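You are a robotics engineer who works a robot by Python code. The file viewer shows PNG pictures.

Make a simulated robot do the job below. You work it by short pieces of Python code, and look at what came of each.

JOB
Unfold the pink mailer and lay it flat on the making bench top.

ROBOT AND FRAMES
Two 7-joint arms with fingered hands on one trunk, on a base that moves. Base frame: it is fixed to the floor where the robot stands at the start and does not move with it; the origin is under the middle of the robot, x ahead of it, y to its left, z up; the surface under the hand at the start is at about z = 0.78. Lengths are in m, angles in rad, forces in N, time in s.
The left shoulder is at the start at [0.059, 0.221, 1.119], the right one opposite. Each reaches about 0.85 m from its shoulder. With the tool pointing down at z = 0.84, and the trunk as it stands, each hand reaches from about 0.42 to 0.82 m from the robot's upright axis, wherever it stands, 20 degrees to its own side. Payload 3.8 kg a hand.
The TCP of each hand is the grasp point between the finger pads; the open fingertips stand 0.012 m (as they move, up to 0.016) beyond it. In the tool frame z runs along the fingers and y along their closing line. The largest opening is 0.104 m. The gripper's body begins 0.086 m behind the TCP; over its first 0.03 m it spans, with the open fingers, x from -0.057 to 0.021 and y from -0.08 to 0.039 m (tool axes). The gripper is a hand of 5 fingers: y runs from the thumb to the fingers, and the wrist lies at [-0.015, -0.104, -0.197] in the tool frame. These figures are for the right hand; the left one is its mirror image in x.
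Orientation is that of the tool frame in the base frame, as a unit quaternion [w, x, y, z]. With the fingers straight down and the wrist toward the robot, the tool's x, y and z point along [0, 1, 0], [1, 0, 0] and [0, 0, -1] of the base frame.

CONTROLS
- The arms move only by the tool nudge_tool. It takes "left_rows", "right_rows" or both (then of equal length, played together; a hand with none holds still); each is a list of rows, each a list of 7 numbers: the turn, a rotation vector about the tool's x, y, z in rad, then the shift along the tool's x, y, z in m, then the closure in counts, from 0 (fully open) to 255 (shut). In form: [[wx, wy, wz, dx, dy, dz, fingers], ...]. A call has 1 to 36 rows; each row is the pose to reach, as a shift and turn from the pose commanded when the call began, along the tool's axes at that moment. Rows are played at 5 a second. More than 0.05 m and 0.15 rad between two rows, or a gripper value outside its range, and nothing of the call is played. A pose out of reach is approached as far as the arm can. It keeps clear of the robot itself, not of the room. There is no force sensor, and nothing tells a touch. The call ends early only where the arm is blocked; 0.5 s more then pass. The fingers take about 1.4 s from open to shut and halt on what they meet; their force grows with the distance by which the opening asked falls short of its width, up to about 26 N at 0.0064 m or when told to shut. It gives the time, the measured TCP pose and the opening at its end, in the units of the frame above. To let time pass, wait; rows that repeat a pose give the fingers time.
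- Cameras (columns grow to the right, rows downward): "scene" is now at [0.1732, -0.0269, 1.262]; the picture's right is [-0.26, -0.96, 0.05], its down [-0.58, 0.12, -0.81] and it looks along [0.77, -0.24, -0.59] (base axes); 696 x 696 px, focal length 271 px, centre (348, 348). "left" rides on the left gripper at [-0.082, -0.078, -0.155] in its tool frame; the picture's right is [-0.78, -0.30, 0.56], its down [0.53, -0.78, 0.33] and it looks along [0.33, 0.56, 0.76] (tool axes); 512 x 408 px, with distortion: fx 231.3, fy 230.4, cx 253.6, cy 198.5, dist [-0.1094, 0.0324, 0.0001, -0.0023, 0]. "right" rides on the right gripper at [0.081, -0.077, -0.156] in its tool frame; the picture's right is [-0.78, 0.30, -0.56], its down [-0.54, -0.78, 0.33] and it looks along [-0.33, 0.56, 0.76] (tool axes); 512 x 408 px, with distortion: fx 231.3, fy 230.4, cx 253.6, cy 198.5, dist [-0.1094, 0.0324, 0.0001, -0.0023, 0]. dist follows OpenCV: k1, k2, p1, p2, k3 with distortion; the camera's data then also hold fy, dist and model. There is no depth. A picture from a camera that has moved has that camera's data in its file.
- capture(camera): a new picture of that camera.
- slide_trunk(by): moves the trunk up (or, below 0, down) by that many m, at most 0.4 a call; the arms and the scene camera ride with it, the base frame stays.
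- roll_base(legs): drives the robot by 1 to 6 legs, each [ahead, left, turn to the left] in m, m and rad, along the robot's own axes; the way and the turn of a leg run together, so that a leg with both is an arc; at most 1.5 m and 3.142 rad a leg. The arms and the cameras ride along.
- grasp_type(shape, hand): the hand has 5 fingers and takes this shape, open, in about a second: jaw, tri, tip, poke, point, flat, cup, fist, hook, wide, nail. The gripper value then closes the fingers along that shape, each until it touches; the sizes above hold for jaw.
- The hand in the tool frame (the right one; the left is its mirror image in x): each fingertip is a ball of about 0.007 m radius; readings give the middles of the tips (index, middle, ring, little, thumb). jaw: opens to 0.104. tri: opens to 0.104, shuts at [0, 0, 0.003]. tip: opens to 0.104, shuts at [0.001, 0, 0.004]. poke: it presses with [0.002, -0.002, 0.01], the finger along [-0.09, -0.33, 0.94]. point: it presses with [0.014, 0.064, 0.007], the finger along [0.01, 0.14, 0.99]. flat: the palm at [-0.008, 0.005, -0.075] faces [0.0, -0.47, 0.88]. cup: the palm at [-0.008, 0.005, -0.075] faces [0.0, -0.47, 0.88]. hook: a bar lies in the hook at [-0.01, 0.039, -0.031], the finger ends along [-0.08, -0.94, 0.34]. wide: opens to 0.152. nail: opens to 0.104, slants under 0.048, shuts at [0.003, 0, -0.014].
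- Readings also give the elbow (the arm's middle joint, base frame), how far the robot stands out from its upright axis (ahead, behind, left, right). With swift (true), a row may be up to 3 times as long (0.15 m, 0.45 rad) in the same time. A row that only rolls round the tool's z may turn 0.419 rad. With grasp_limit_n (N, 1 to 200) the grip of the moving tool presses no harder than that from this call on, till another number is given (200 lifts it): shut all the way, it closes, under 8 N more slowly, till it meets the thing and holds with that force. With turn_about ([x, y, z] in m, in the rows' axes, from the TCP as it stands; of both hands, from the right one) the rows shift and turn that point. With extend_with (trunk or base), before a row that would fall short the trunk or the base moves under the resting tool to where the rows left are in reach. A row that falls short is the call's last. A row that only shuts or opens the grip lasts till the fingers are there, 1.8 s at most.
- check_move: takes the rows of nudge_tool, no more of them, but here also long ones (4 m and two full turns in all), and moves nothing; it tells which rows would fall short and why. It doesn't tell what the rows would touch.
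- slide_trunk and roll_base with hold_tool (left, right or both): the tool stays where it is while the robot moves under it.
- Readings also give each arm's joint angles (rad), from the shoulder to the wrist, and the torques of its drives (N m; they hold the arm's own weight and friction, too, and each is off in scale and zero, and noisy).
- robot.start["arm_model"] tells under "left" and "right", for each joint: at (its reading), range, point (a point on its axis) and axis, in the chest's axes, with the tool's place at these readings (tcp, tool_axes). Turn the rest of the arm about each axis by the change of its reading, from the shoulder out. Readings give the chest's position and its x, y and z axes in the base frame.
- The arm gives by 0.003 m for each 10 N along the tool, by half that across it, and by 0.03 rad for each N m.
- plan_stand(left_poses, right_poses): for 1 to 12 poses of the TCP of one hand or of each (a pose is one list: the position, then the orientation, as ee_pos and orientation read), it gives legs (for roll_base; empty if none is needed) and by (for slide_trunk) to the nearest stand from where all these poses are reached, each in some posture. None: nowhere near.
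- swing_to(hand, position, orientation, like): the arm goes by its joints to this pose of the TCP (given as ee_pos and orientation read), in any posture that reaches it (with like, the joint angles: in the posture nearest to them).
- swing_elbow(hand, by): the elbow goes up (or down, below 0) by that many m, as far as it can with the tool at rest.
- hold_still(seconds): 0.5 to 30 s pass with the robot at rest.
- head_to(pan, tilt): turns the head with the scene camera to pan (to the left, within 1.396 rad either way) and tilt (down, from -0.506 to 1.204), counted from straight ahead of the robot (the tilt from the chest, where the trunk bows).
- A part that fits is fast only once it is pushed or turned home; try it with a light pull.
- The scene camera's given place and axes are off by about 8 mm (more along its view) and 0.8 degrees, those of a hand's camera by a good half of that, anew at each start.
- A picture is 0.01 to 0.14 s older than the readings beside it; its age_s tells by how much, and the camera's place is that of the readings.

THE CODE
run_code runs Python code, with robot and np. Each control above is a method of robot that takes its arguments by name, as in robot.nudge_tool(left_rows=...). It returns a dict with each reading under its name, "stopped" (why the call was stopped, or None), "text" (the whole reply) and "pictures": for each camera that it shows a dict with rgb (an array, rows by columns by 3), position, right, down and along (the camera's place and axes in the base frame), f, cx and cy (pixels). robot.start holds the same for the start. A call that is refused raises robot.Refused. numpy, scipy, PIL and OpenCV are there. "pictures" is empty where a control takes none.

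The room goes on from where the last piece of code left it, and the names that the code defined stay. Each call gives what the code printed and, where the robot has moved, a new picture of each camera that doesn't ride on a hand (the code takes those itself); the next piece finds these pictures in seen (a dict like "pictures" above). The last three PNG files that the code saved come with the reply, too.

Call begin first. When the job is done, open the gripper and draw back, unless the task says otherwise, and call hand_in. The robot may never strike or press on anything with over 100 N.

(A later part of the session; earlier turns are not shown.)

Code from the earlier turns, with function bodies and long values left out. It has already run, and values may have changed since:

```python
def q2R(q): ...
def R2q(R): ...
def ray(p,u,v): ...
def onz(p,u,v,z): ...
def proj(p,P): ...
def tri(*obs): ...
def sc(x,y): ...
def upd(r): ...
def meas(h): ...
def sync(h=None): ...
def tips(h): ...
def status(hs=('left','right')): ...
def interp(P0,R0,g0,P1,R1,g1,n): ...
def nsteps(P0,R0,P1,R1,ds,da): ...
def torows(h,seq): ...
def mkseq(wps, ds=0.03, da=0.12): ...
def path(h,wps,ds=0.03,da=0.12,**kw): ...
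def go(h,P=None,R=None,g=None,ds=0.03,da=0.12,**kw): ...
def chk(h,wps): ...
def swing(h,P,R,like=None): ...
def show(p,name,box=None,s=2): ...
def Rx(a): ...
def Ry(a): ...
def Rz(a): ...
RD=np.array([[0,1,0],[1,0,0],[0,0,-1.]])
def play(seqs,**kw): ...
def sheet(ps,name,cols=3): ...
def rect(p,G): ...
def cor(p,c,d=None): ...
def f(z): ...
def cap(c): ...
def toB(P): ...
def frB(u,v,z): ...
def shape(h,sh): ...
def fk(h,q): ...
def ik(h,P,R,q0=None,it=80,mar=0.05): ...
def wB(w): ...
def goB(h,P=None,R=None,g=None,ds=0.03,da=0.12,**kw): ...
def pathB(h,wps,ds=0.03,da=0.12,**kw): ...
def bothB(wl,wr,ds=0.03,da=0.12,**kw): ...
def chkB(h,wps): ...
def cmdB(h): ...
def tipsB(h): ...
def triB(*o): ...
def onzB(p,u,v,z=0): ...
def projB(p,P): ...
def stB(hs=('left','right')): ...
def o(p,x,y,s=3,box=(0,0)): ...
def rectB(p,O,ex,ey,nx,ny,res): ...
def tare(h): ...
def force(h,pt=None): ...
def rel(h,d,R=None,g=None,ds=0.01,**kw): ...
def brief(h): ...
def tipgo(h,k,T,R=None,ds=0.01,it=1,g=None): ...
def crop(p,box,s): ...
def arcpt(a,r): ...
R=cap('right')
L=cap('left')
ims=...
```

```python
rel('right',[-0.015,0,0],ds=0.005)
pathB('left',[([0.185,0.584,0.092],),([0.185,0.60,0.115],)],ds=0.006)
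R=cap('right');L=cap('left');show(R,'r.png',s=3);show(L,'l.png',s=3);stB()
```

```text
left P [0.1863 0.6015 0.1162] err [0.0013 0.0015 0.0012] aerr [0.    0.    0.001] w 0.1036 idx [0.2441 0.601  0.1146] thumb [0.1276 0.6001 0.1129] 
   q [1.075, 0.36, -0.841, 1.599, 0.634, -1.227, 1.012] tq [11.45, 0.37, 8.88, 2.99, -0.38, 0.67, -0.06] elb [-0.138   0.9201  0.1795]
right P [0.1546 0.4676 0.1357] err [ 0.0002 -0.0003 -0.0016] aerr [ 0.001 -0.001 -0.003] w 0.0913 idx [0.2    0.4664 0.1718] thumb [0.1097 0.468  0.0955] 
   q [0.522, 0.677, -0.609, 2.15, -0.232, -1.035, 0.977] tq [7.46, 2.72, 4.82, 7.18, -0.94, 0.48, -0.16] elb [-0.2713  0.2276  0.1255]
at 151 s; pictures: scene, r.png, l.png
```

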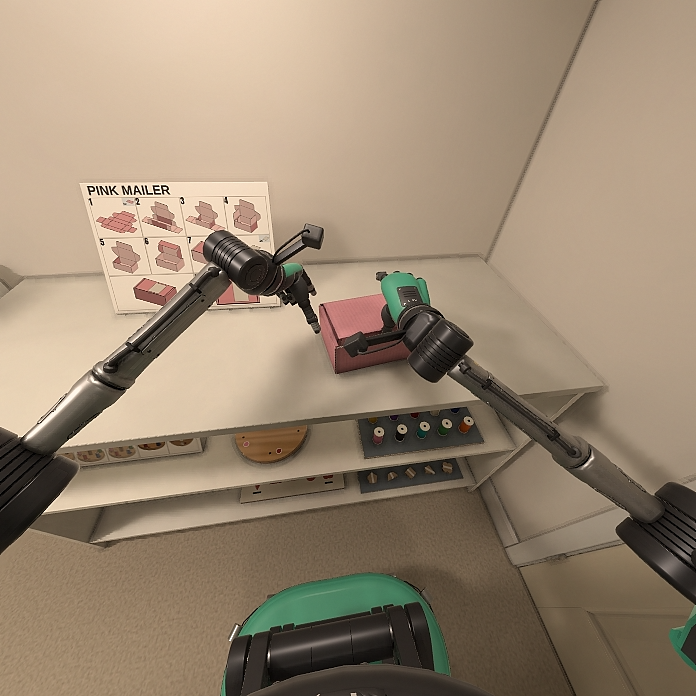

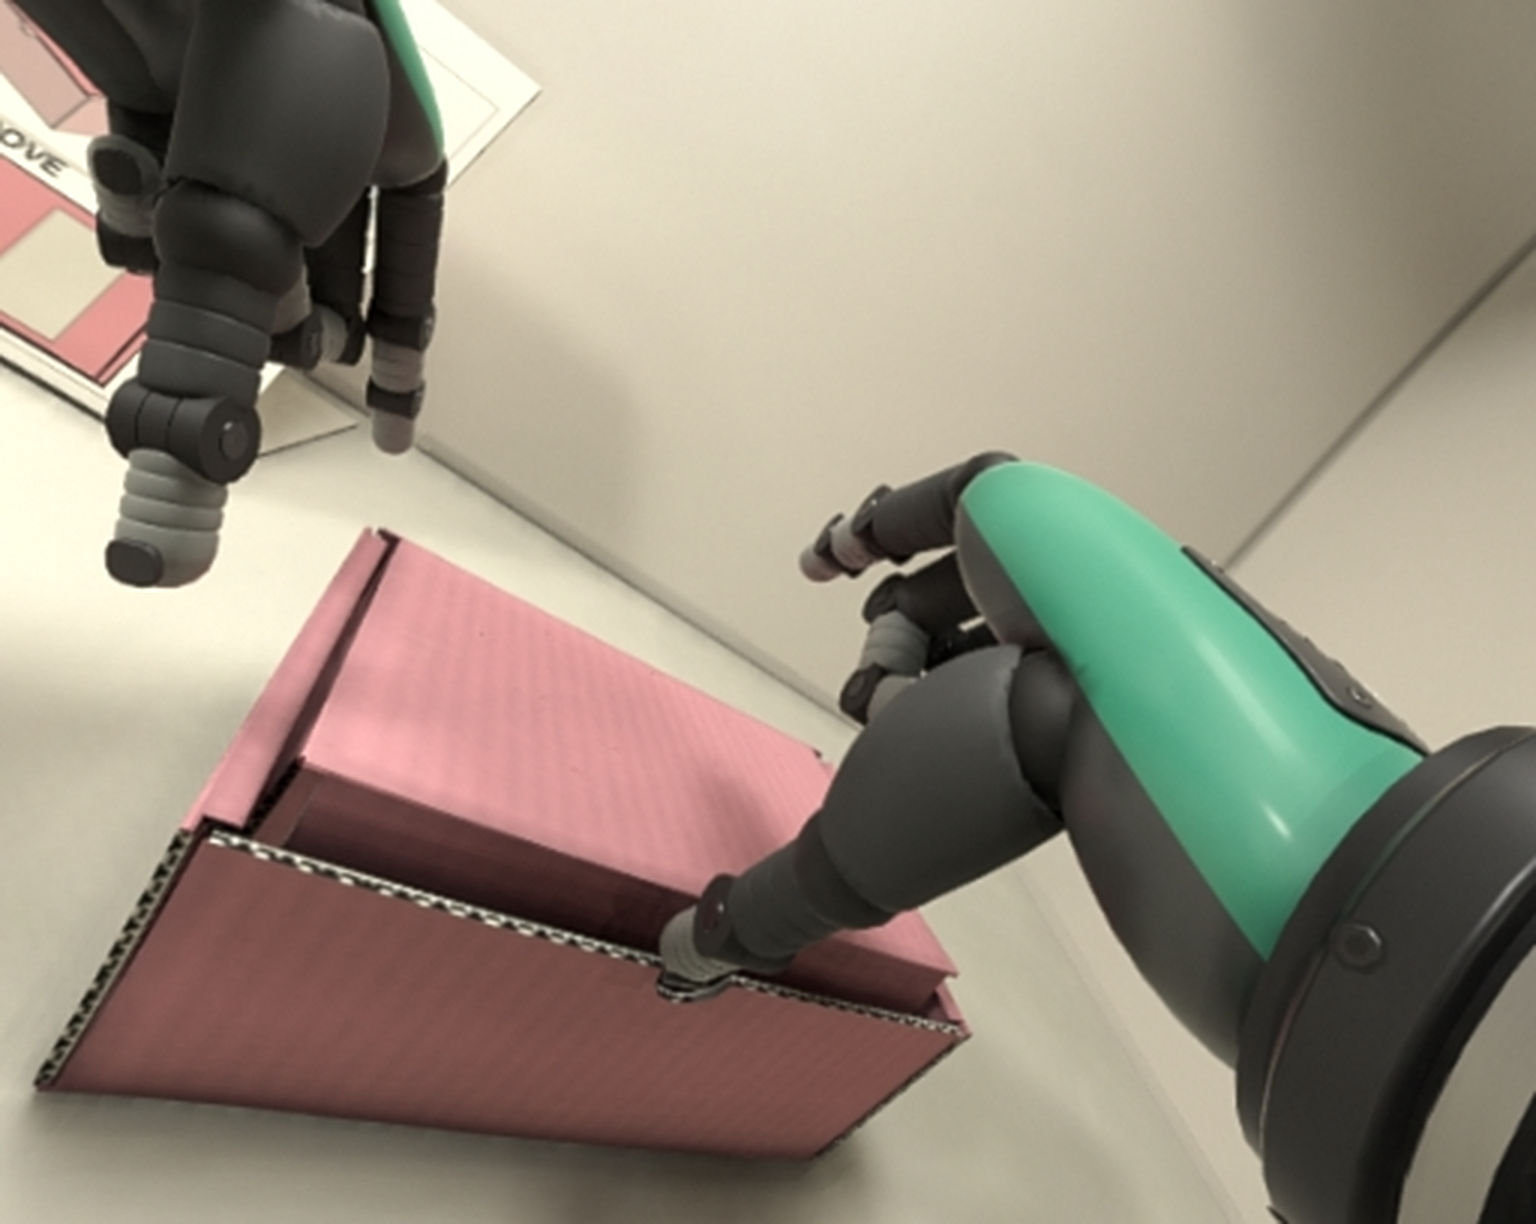

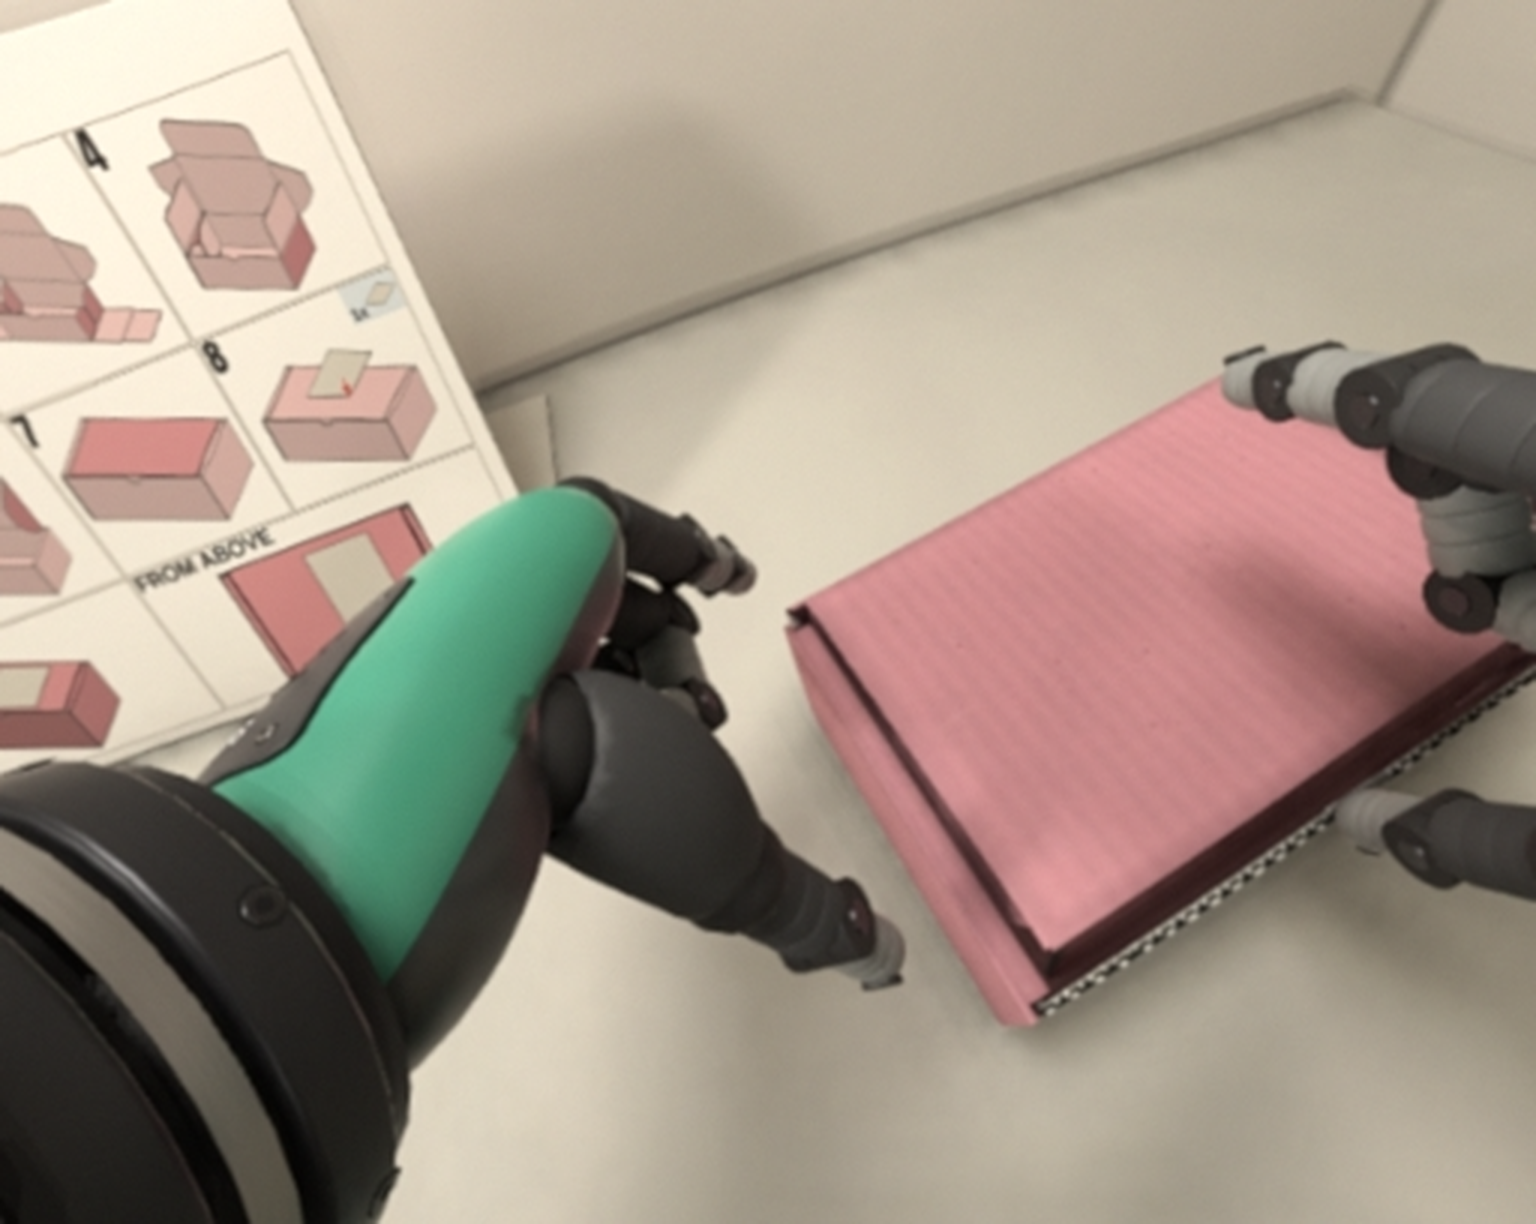

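```python
print('FLb',onzB(*o(R,35,1087)),'FRb',onzB(*o(R,815,1160)))
print('FLt',triB(o(R,184,831),o(L,1035,1024)),onzB(*o(R,184,831),0.081),onzB(*o(L,1035,1024),0.081))
print('BLt',triB(o(R,366,529),o(L,785,628)),onzB(*o(R,366,529),0.082),onzB(*o(L,785,628),0.082))
print('FRt',onzB(*o(R,970,1036),0.081))
print('lidFL',triB(o(R,301,760),o(L,1047,950)))
print('lidBL',triB(o(R,400,540),o(L,804,604)))
print('wall inner front',onzB(*o(R,241,826),0.0825),onzB(*o(R,203,818),0.0825))
```

```text
FLb [0.1019 0.5664 0.    ] FRb [0.1376 0.3396 0.    ]
FLt (array([0.1003, 0.5688, 0.0816]), array([0.0023, 0.0023])) [0.1017 0.5668 0.081 ] [0.0996 0.5708 0.081 ]
BLt (array([0.2393, 0.591 , 0.0818]), array([0.0018, 0.0018])) [0.2401 0.5893 0.082 ] [0.2385 0.5928 0.082 ]
FRt [0.1375 0.3383 0.081 ]
lidFL (array([0.1147, 0.5596, 0.0939]), array([0.0025, 0.0025]))
lidBL (array([0.2465, 0.5809, 0.0813]), array([0.0023, 0.0023]))
wall inner front [0.1063 0.5596 0.0825] [0.1045 0.5656 0.0825]
at 151 s; pictures: none, as the robot has not moved
```

```python
KB={'o':np.array([0.1184,0.4554,0]),'yaw':8.95}
def K(a,b,z): return KB['o']+Rz(KB['yaw'])@np.array([a,b,z])
def toK(P): return (np.array(P)-KB['o'])@Rz(KB['yaw'])
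def RK(R): return Rz(KB['yaw'])@R
RL=RK(Rz(1.5)@Rx(-20)@RD)
tipgo('left',4,K(0.0045,0.108,0.105),RL);tipgo('left',4,K(0.0045,0.108,0.096),RL,ds=0.004);tare('left');print(toK(tipsB('left'))[[0,4]])
L=cap('left');R=cap('right');sheet([crop(R,(0,140,200,340),4),crop(L,(200,160,400,360),4)],'a.png',2)
```

```text
[[0.1219 0.1125 0.0954]
 [0.0054 0.1088 0.0959]]
at 156 s; pictures: scene, a.png
```

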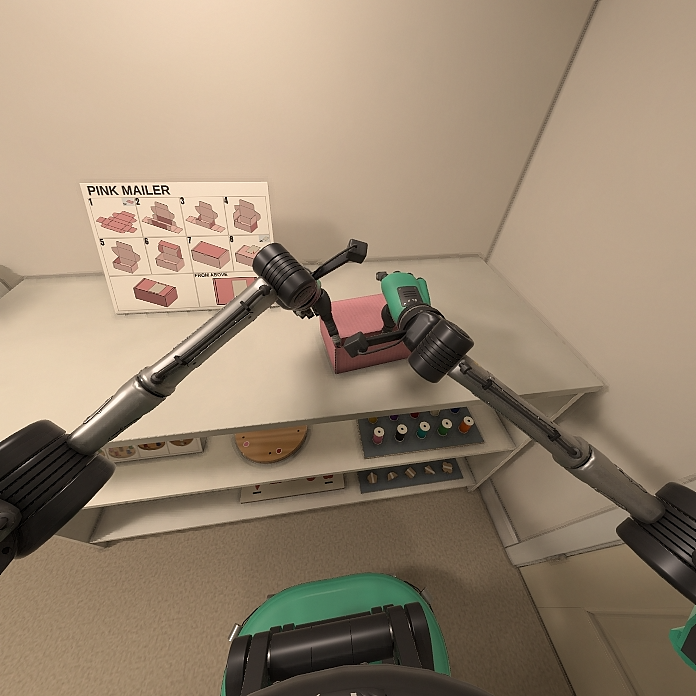

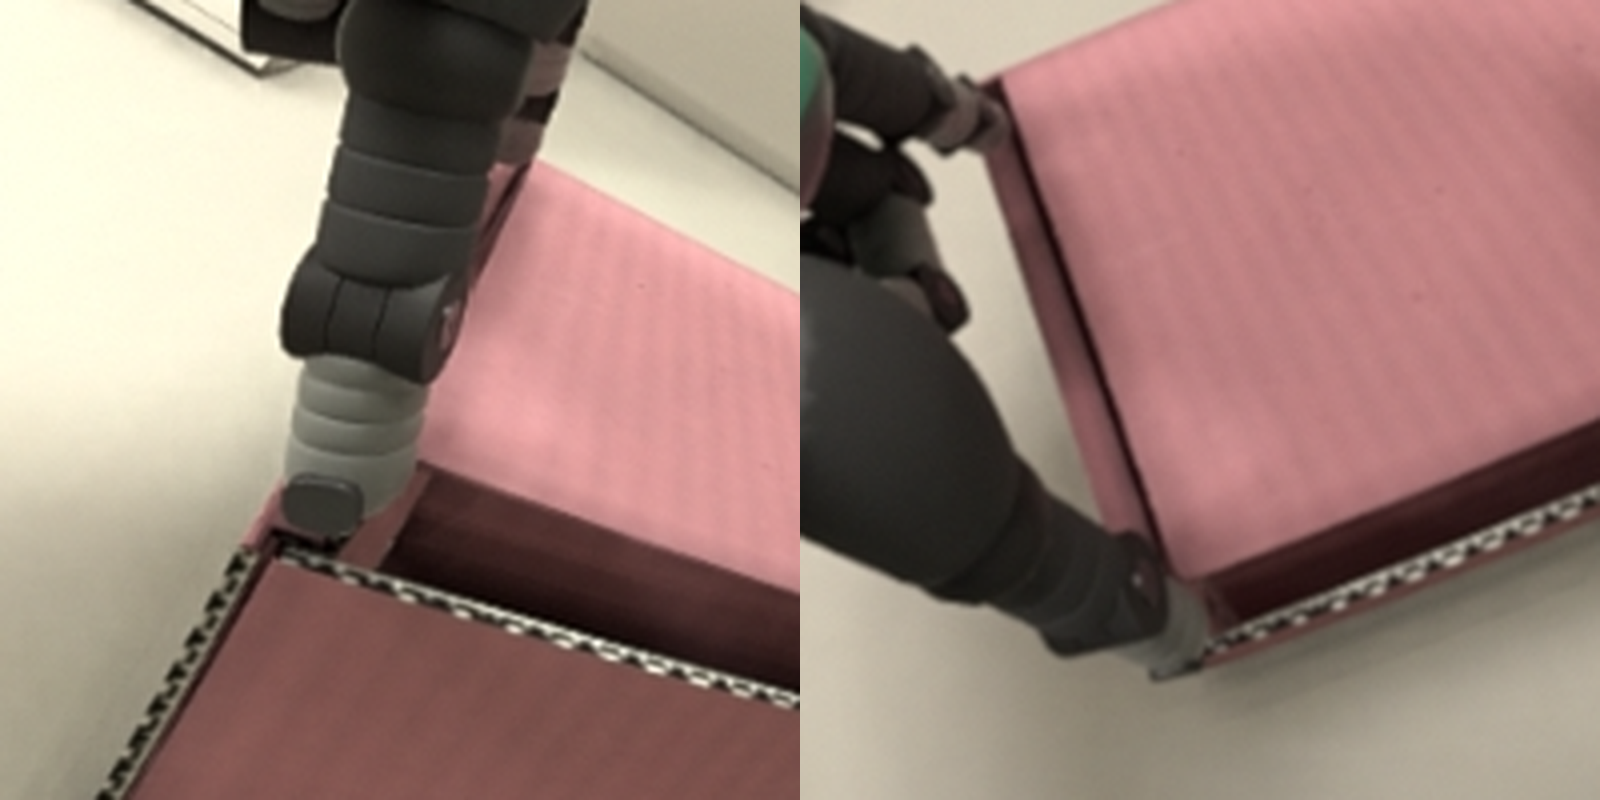

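```python
rel('left',[0,-0.001,-0.007],ds=0.003);brief('left')
rel('left',[0,0.0015,-0.010],ds=0.003);brief('left');print(toK(tipsB('left'))[[0,4]])
RR=RK(Ry(-45)@RD)
tipgo('right',4,K(-0.015,0,0.09),RR);tipgo('right',4,K(-0.008,0,0.081),RR,ds=0.004);tare('right')
def fK(h): return np.round(force(h)@Rz(KB['yaw']),1)
def relK(h,d,**kw): return rel(h,Rz(KB['yaw'])@np.array(d),**kw)
relK('right',[0.007,0,0.001],ds=0.003)
for i in range(7):
    F=fK('right');print(toK(tipsB('right')[4]),F)
    if F[0]>3.5: break
    relK('right',[0.002,0,0],ds=0.002)
sheet([crop(cap('right'),(0,180,350,408),2.3),crop(cap('left'),(162,150,512,378),2.3)],'a.png',2)
```

```text
l cmd [0.1636 0.5735 0.0914] err [-0.0002  0.0005  0.0008] idx [0.2203 0.5842 0.0894] th [0.1039 0.5629 0.0907] F [-0.7  0.8 -1.6]
l cmd [0.1636 0.575  0.0814] err [-0.0016  0.0009  0.0075] idx [0.221  0.5845 0.0873] th [0.1041 0.5639 0.0884] F [ -1.    1.4 -10.6]
[[0.1215 0.1115 0.0873]
 [0.0028 0.1094 0.0884]]
[-0.0034  0.0012  0.0827] [-0.8 -0.4  0.6]
[0.0004 0.0017 0.084 ] [ 0.7  0.2 -0.6]
[0.0014 0.0001 0.083 ] [-0.8 -0.8  0.4]
[0.001  0.0016 0.0819] [ 1.5 -0.4 -0.3]
[ 0.0029 -0.0009  0.0826] [ 3.5 -0.2 -0.2]
[ 0.0076 -0.0004  0.0845] [ 8.   1.7 -0.1]
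at 169 s; pictures: scene, a.png
```

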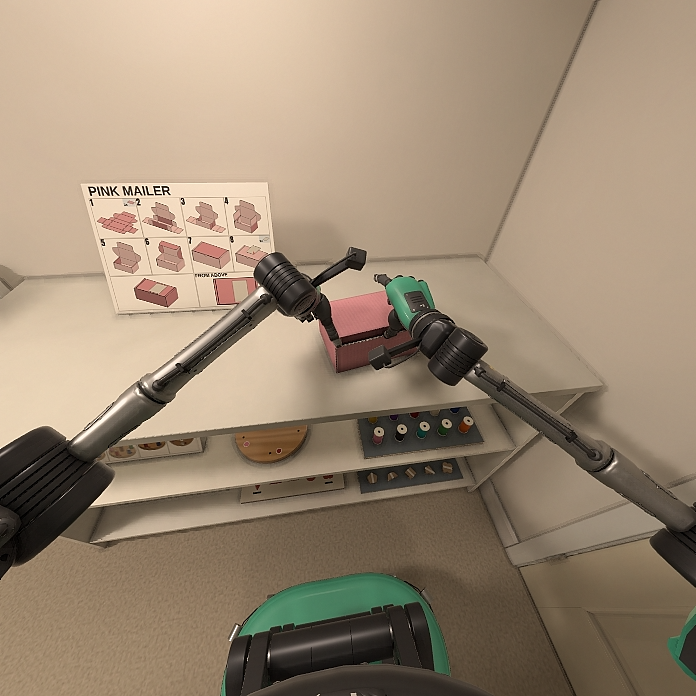

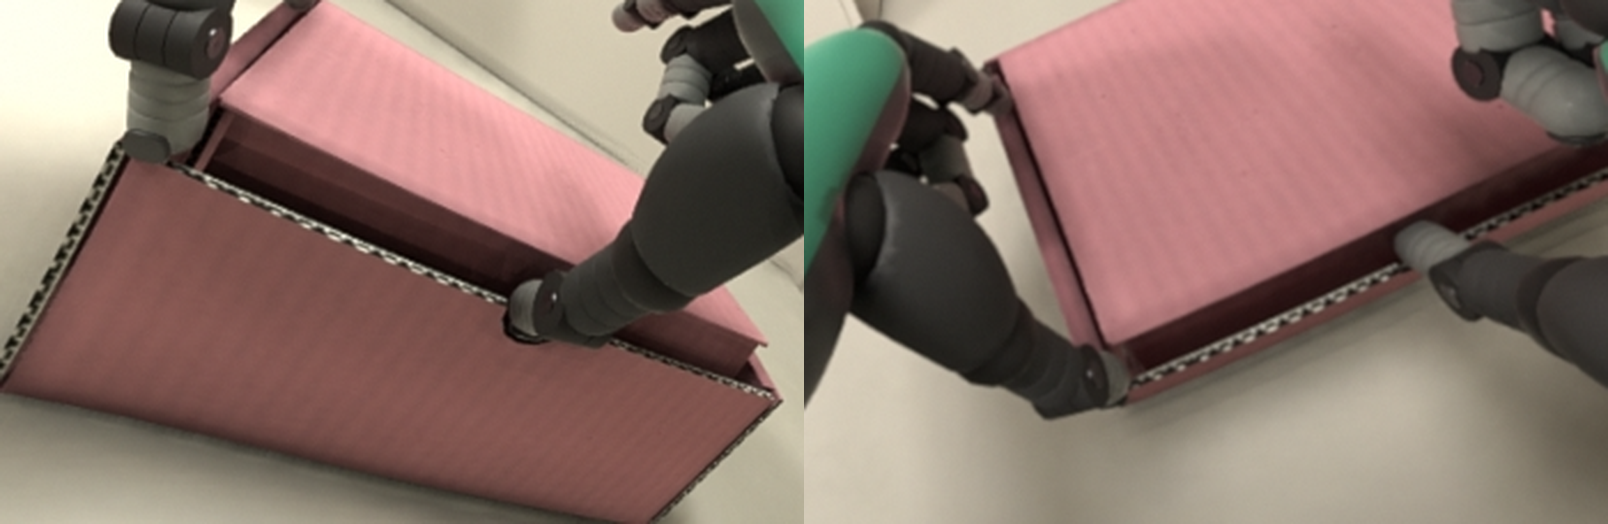

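```python
ims=[];th=6
for i in range(6):
    F=fK('right');Fr=F[0]*np.cos(np.radians(th))-F[2]*np.sin(np.radians(th))
    relK('right',[0.005*np.tan(np.radians(th+1))+np.clip(0.0004*(4-Fr),-0.0003,0.0015),0,0.005],ds=0.002);th+=2.1
    print(toK(tipsB('right')[4]),fK('right'))
    if i%2: ims+=[crop(cap('right'),(0,180,350,408),2.3),crop(cap('left'),(162,150,512,378),2.3)]
sheet(ims,'a.png',2);brief('left')
```

```text
[0.0076 0.0028 0.0885] [5.2 0.6 1.1]
[0.0102 0.0011 0.0967] [ 1.1 -0.8  2.3]
[0.0101 0.0009 0.1008] [ 4.4 -0.6  1.4]
[ 0.0108 -0.0009  0.1059] [ 5.2 -0.5  1.6]
[0.0113 0.0011 0.1068] [6.7 0.6 0.3]
[0.0133 0.0003 0.1131] [8.7 0.6 0.4]
l cmd [0.1636 0.575  0.0814] err [-0.0001  0.001   0.0096] idx [0.2179 0.5851 0.0893] th [0.1066 0.5632 0.0896] F [-3.5  0.8 -9.6]
at 178 s; pictures: scene, a.png
```

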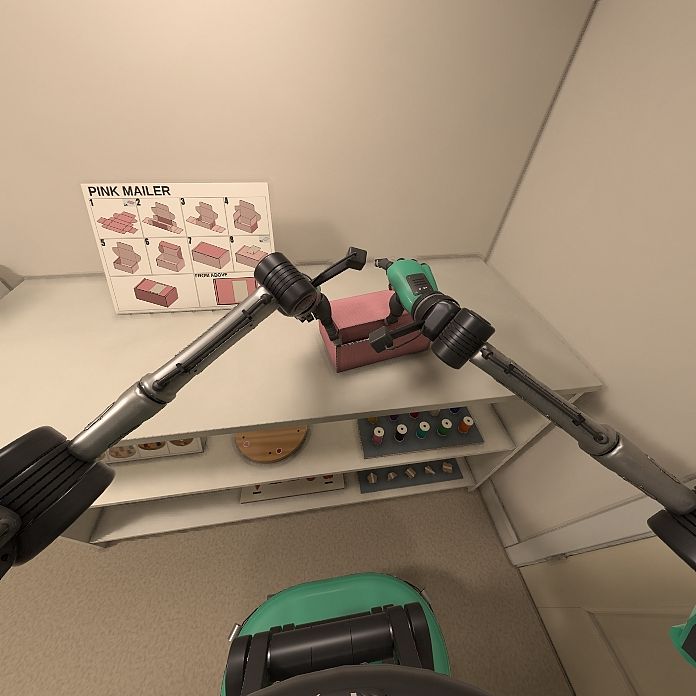

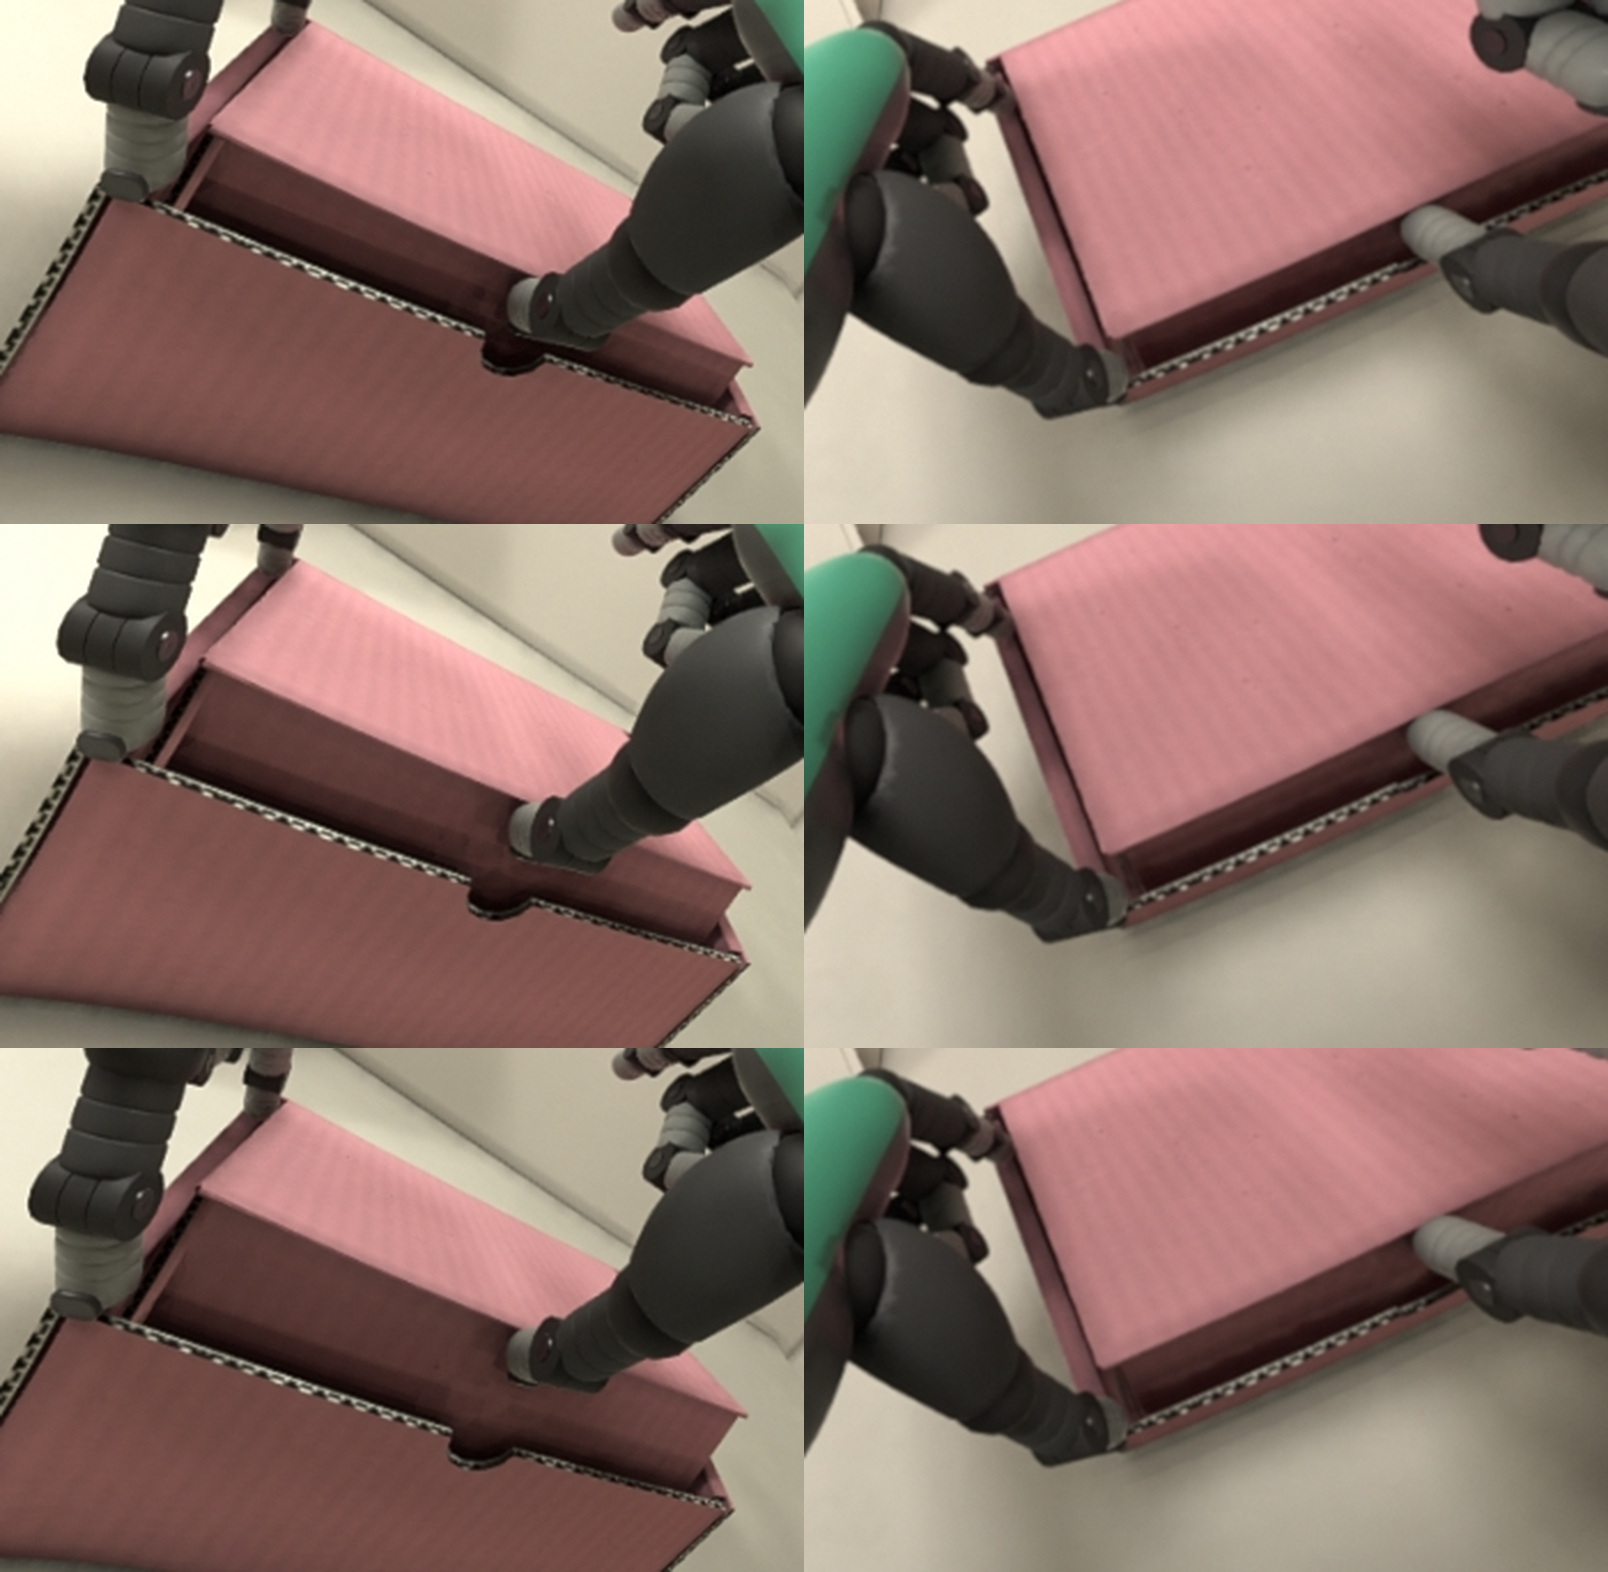

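```python
relK('right',[-0.018,0,0],ds=0.004)
tipgo('right',4,K(-0.004,0,0.086),ds=0.006);tare('right')
ims=[crop(cap('right'),(0,150,350,378),2.3),crop(cap('left'),(162,150,512,378),2.3)]
for i in range(9):
    relK('right',[0.003,0,0.001 if i>2 else 0],ds=0.003)
    F=fK('right');print(toK(tipsB('right')[4]),F)
    if F[0]>4.5: break
ims+=[crop(cap('right'),(0,150,350,378),2.3),crop(cap('left'),(162,150,512,378),2.3)]
sheet(ims,'a.png',2)
```

```text
[-0.001   0.0013  0.0852] [ 2.8  0.6 -1. ]
[0.0012 0.0019 0.0857] [ 1.5  0.3 -0.6]
[0.0028 0.0009 0.0849] [ 3.8  0.8 -1.2]
[0.0079 0.0006 0.087 ] [ 5.2  0.3 -1. ]
at 186 s; pictures: scene, a.png
```

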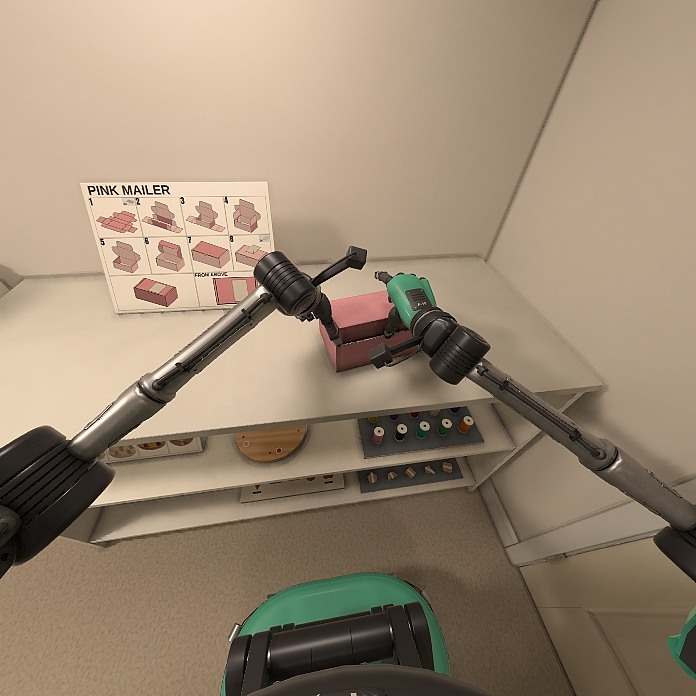

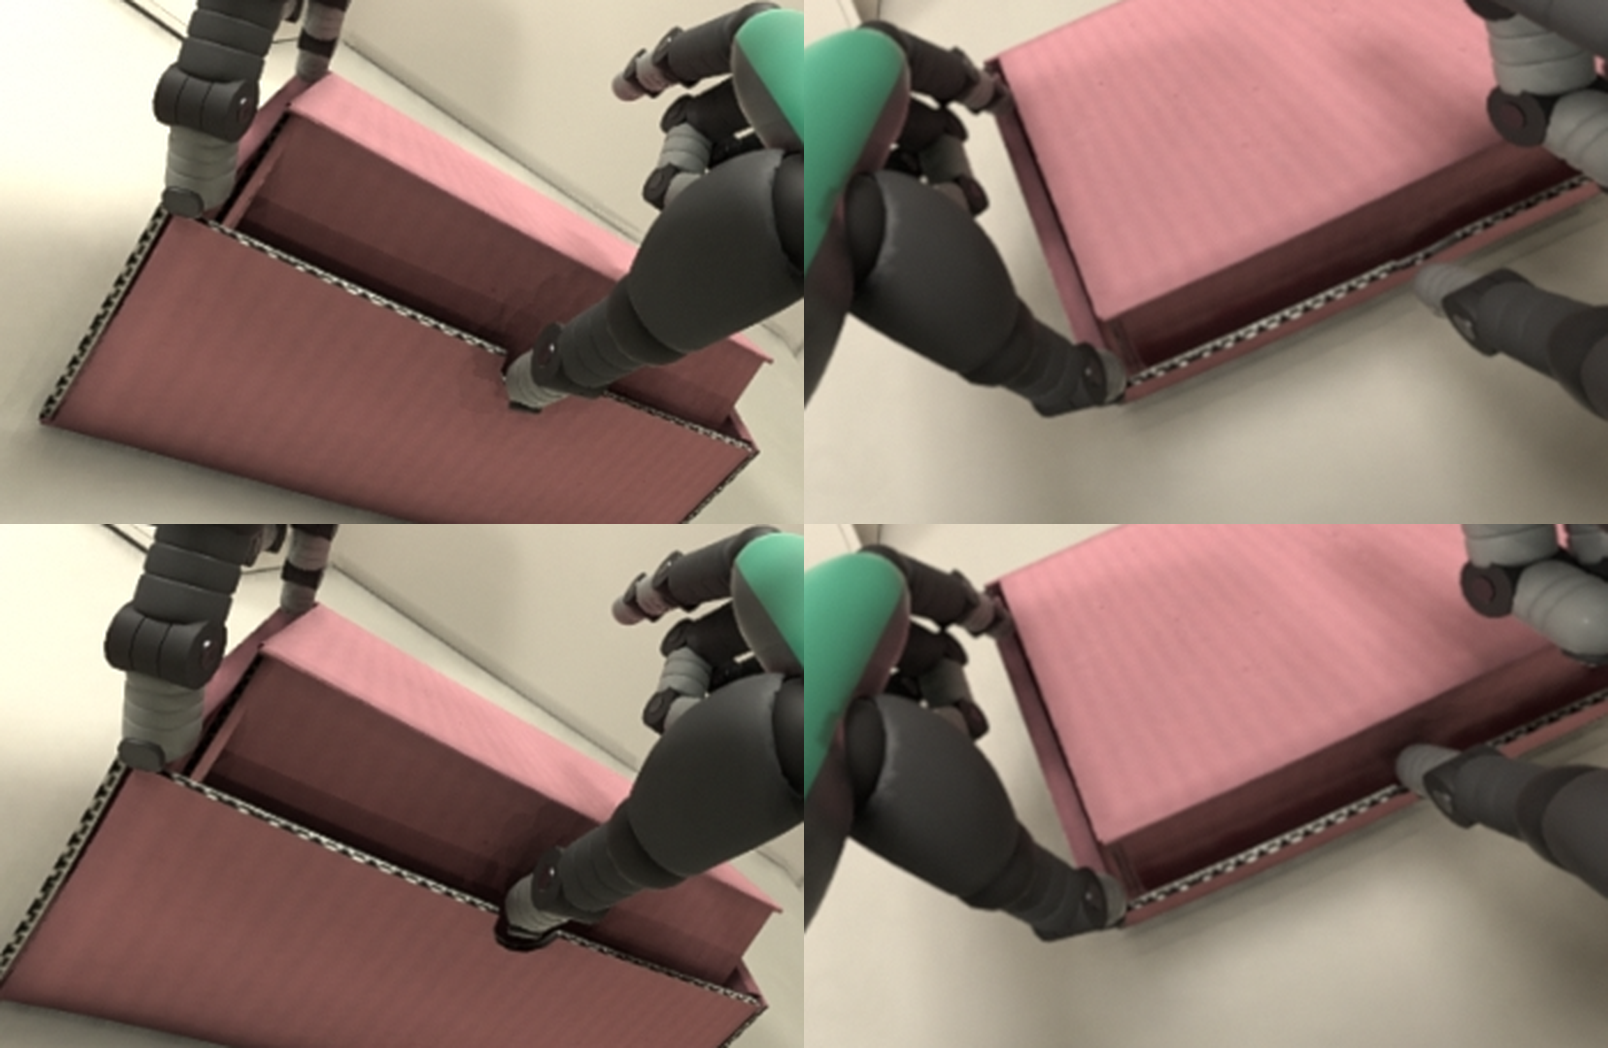

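```python
ims=[];th=3
for i in range(6):
    F=fK('right');Fr=F[0]*np.cos(np.radians(th))-F[2]*np.sin(np.radians(th))
    relK('right',[0.008*np.tan(np.radians(th+1.7))+np.clip(0.0004*(5-Fr),-0.0003,0.0015),0,0.008],ds=0.003);th+=3.4
    print(toK(tipsB('right')[4]),fK('right'))
    if i%2: ims+=[crop(cap('right'),(0,130,380,408),2),crop(cap('left'),(132,100,512,378),2)]
sheet(ims,'a.png',2);brief('left')
```

```text
[0.0073 0.001  0.0954] [ 3.8  0.4 -0.6]
[ 0.0094 -0.0006  0.1032] [ 4.6 -0.  -1. ]
[ 0.0109 -0.0006  0.1125] [ 3.4  0.2 -0.9]
[0.0132 0.0002 0.1192] [ 6.   0.8 -1. ]
[0.0158 0.0021 0.1282] [ 7.2  1.  -1.1]
[ 0.0194 -0.0003  0.1342] [ 4.4  0.1 -0.3]
l cmd [0.1636 0.575  0.0814] err [-0.0001  0.0009  0.0103] idx [0.2178 0.5851 0.0898] th [0.1066 0.5638 0.0906] F [ -1.1   0.7 -12.4]
at 195 s; pictures: scene, a.png
```

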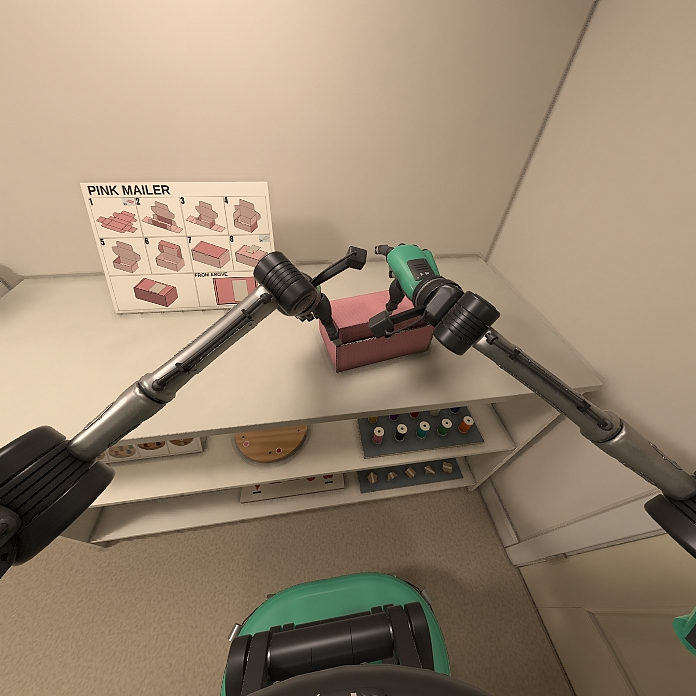

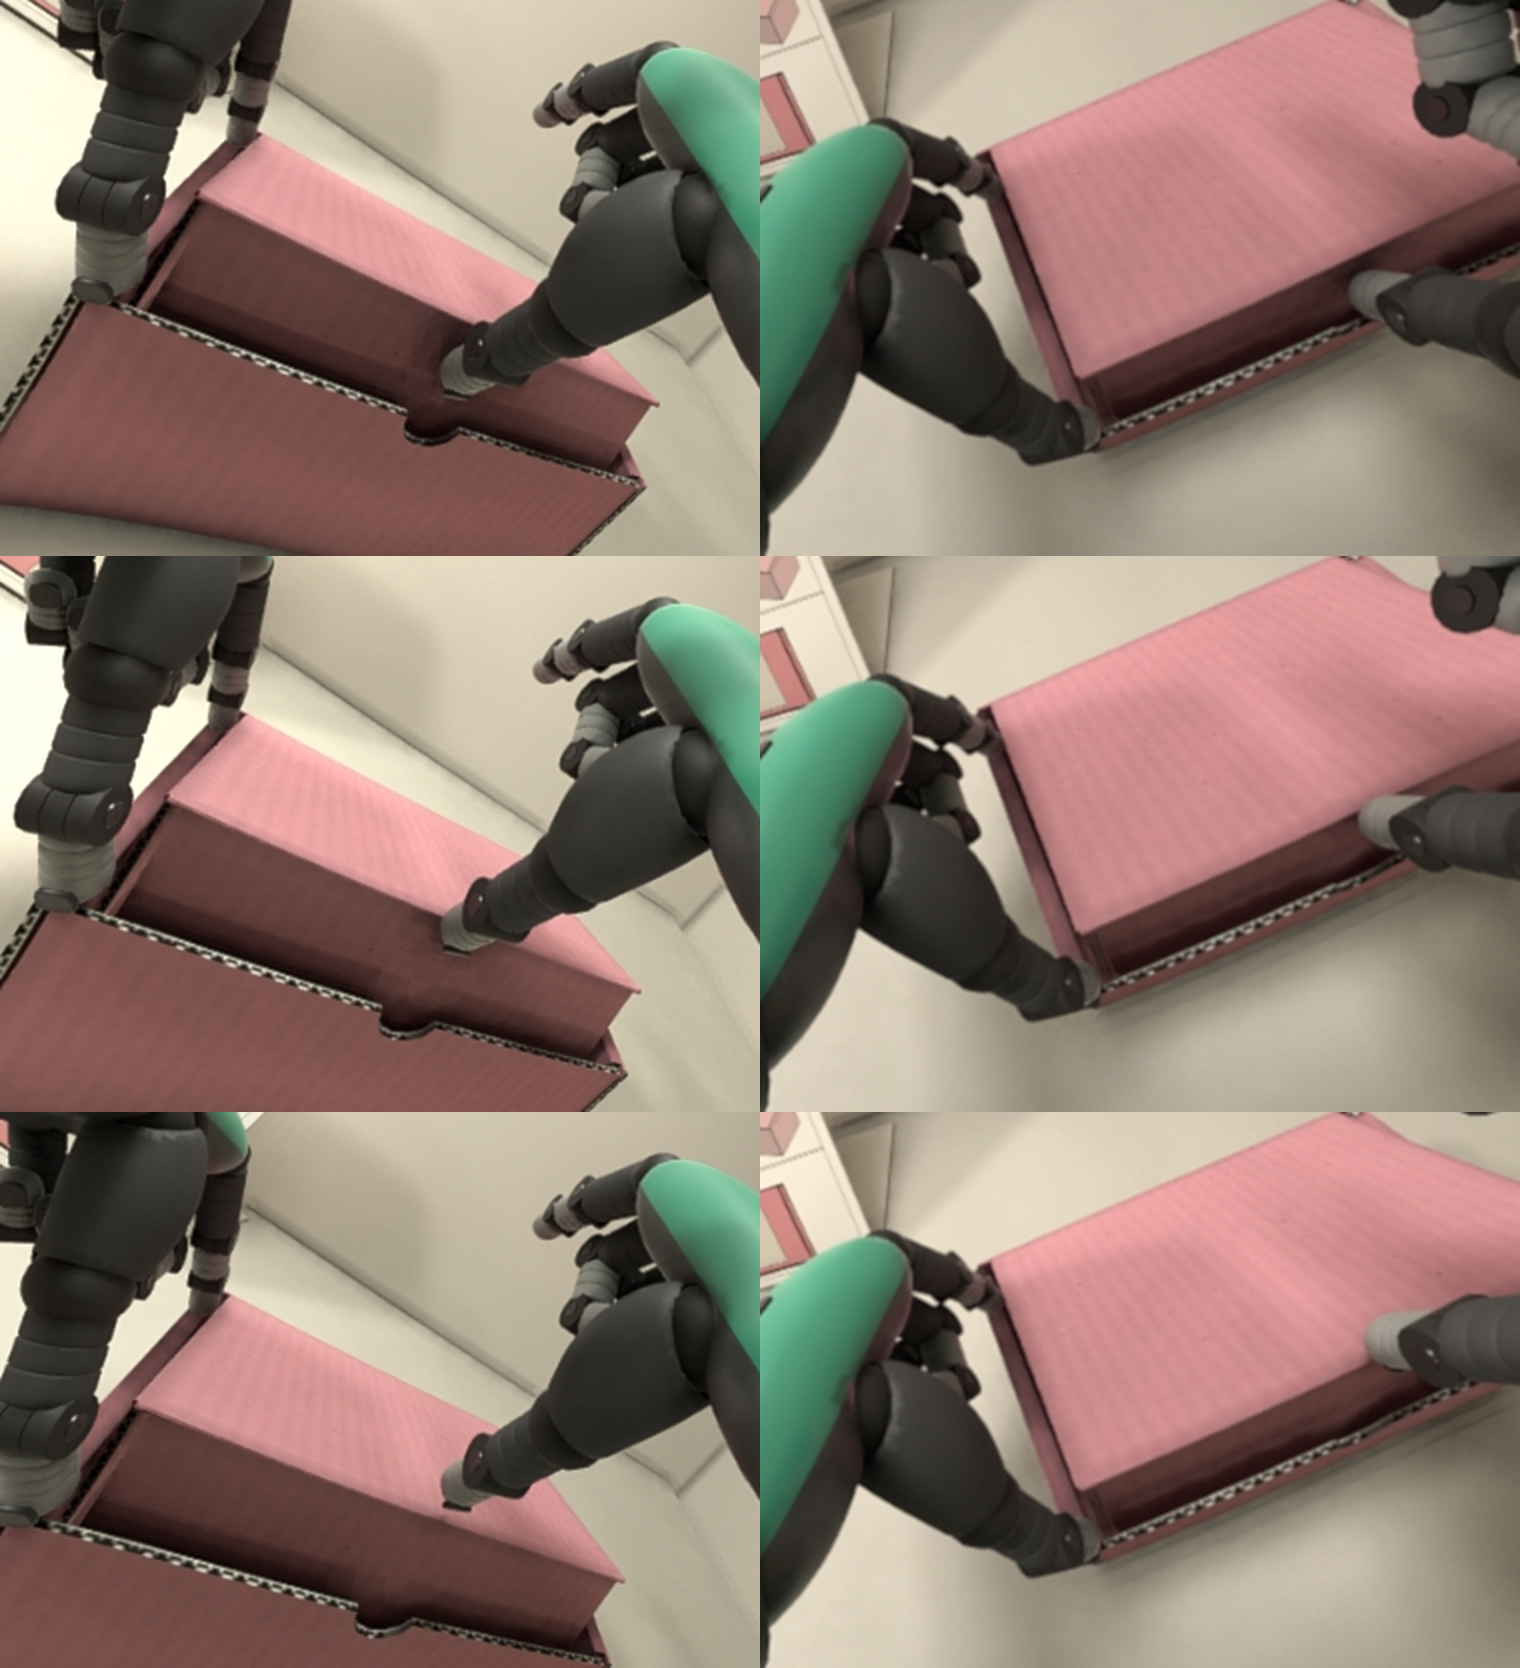

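```python
R=cap('right');L=cap('left')
print('lid FL',toK(triB(o(R,135,1404-1112,2,(0,130)),o(L,1078-760,1491-1112,2,(132,100)))[0]))
tipgo('right',4,K(0.0,0,0.125));tipgo('right',4,K(0.003,0,0.09));
tipgo('right',4,K(0.010,0,0.091),ds=0.003);tare('right');ims=[]
for i in range(3):
    relK('right',[0.006,0,0.001],ds=0.002);print(toK(tipsB('right')[4]),fK('right'))
    ims+=[crop(cap('right'),(0,130,380,408),2),crop(cap('left'),(132,100,512,378),2)]
sheet(ims,'a.png',2)
```

```text
lid FL [0.0169 0.1017 0.1136]
[0.0109 0.0011 0.0911] [ 7.2  1.2 -0.8]
[ 0.018  -0.0001  0.0943] [ 8.3  1.6 -0.4]
[ 0.0267 -0.0022  0.0967] [ 6.1  4.1 -1. ]
at 206 s; pictures: scene, a.png
```

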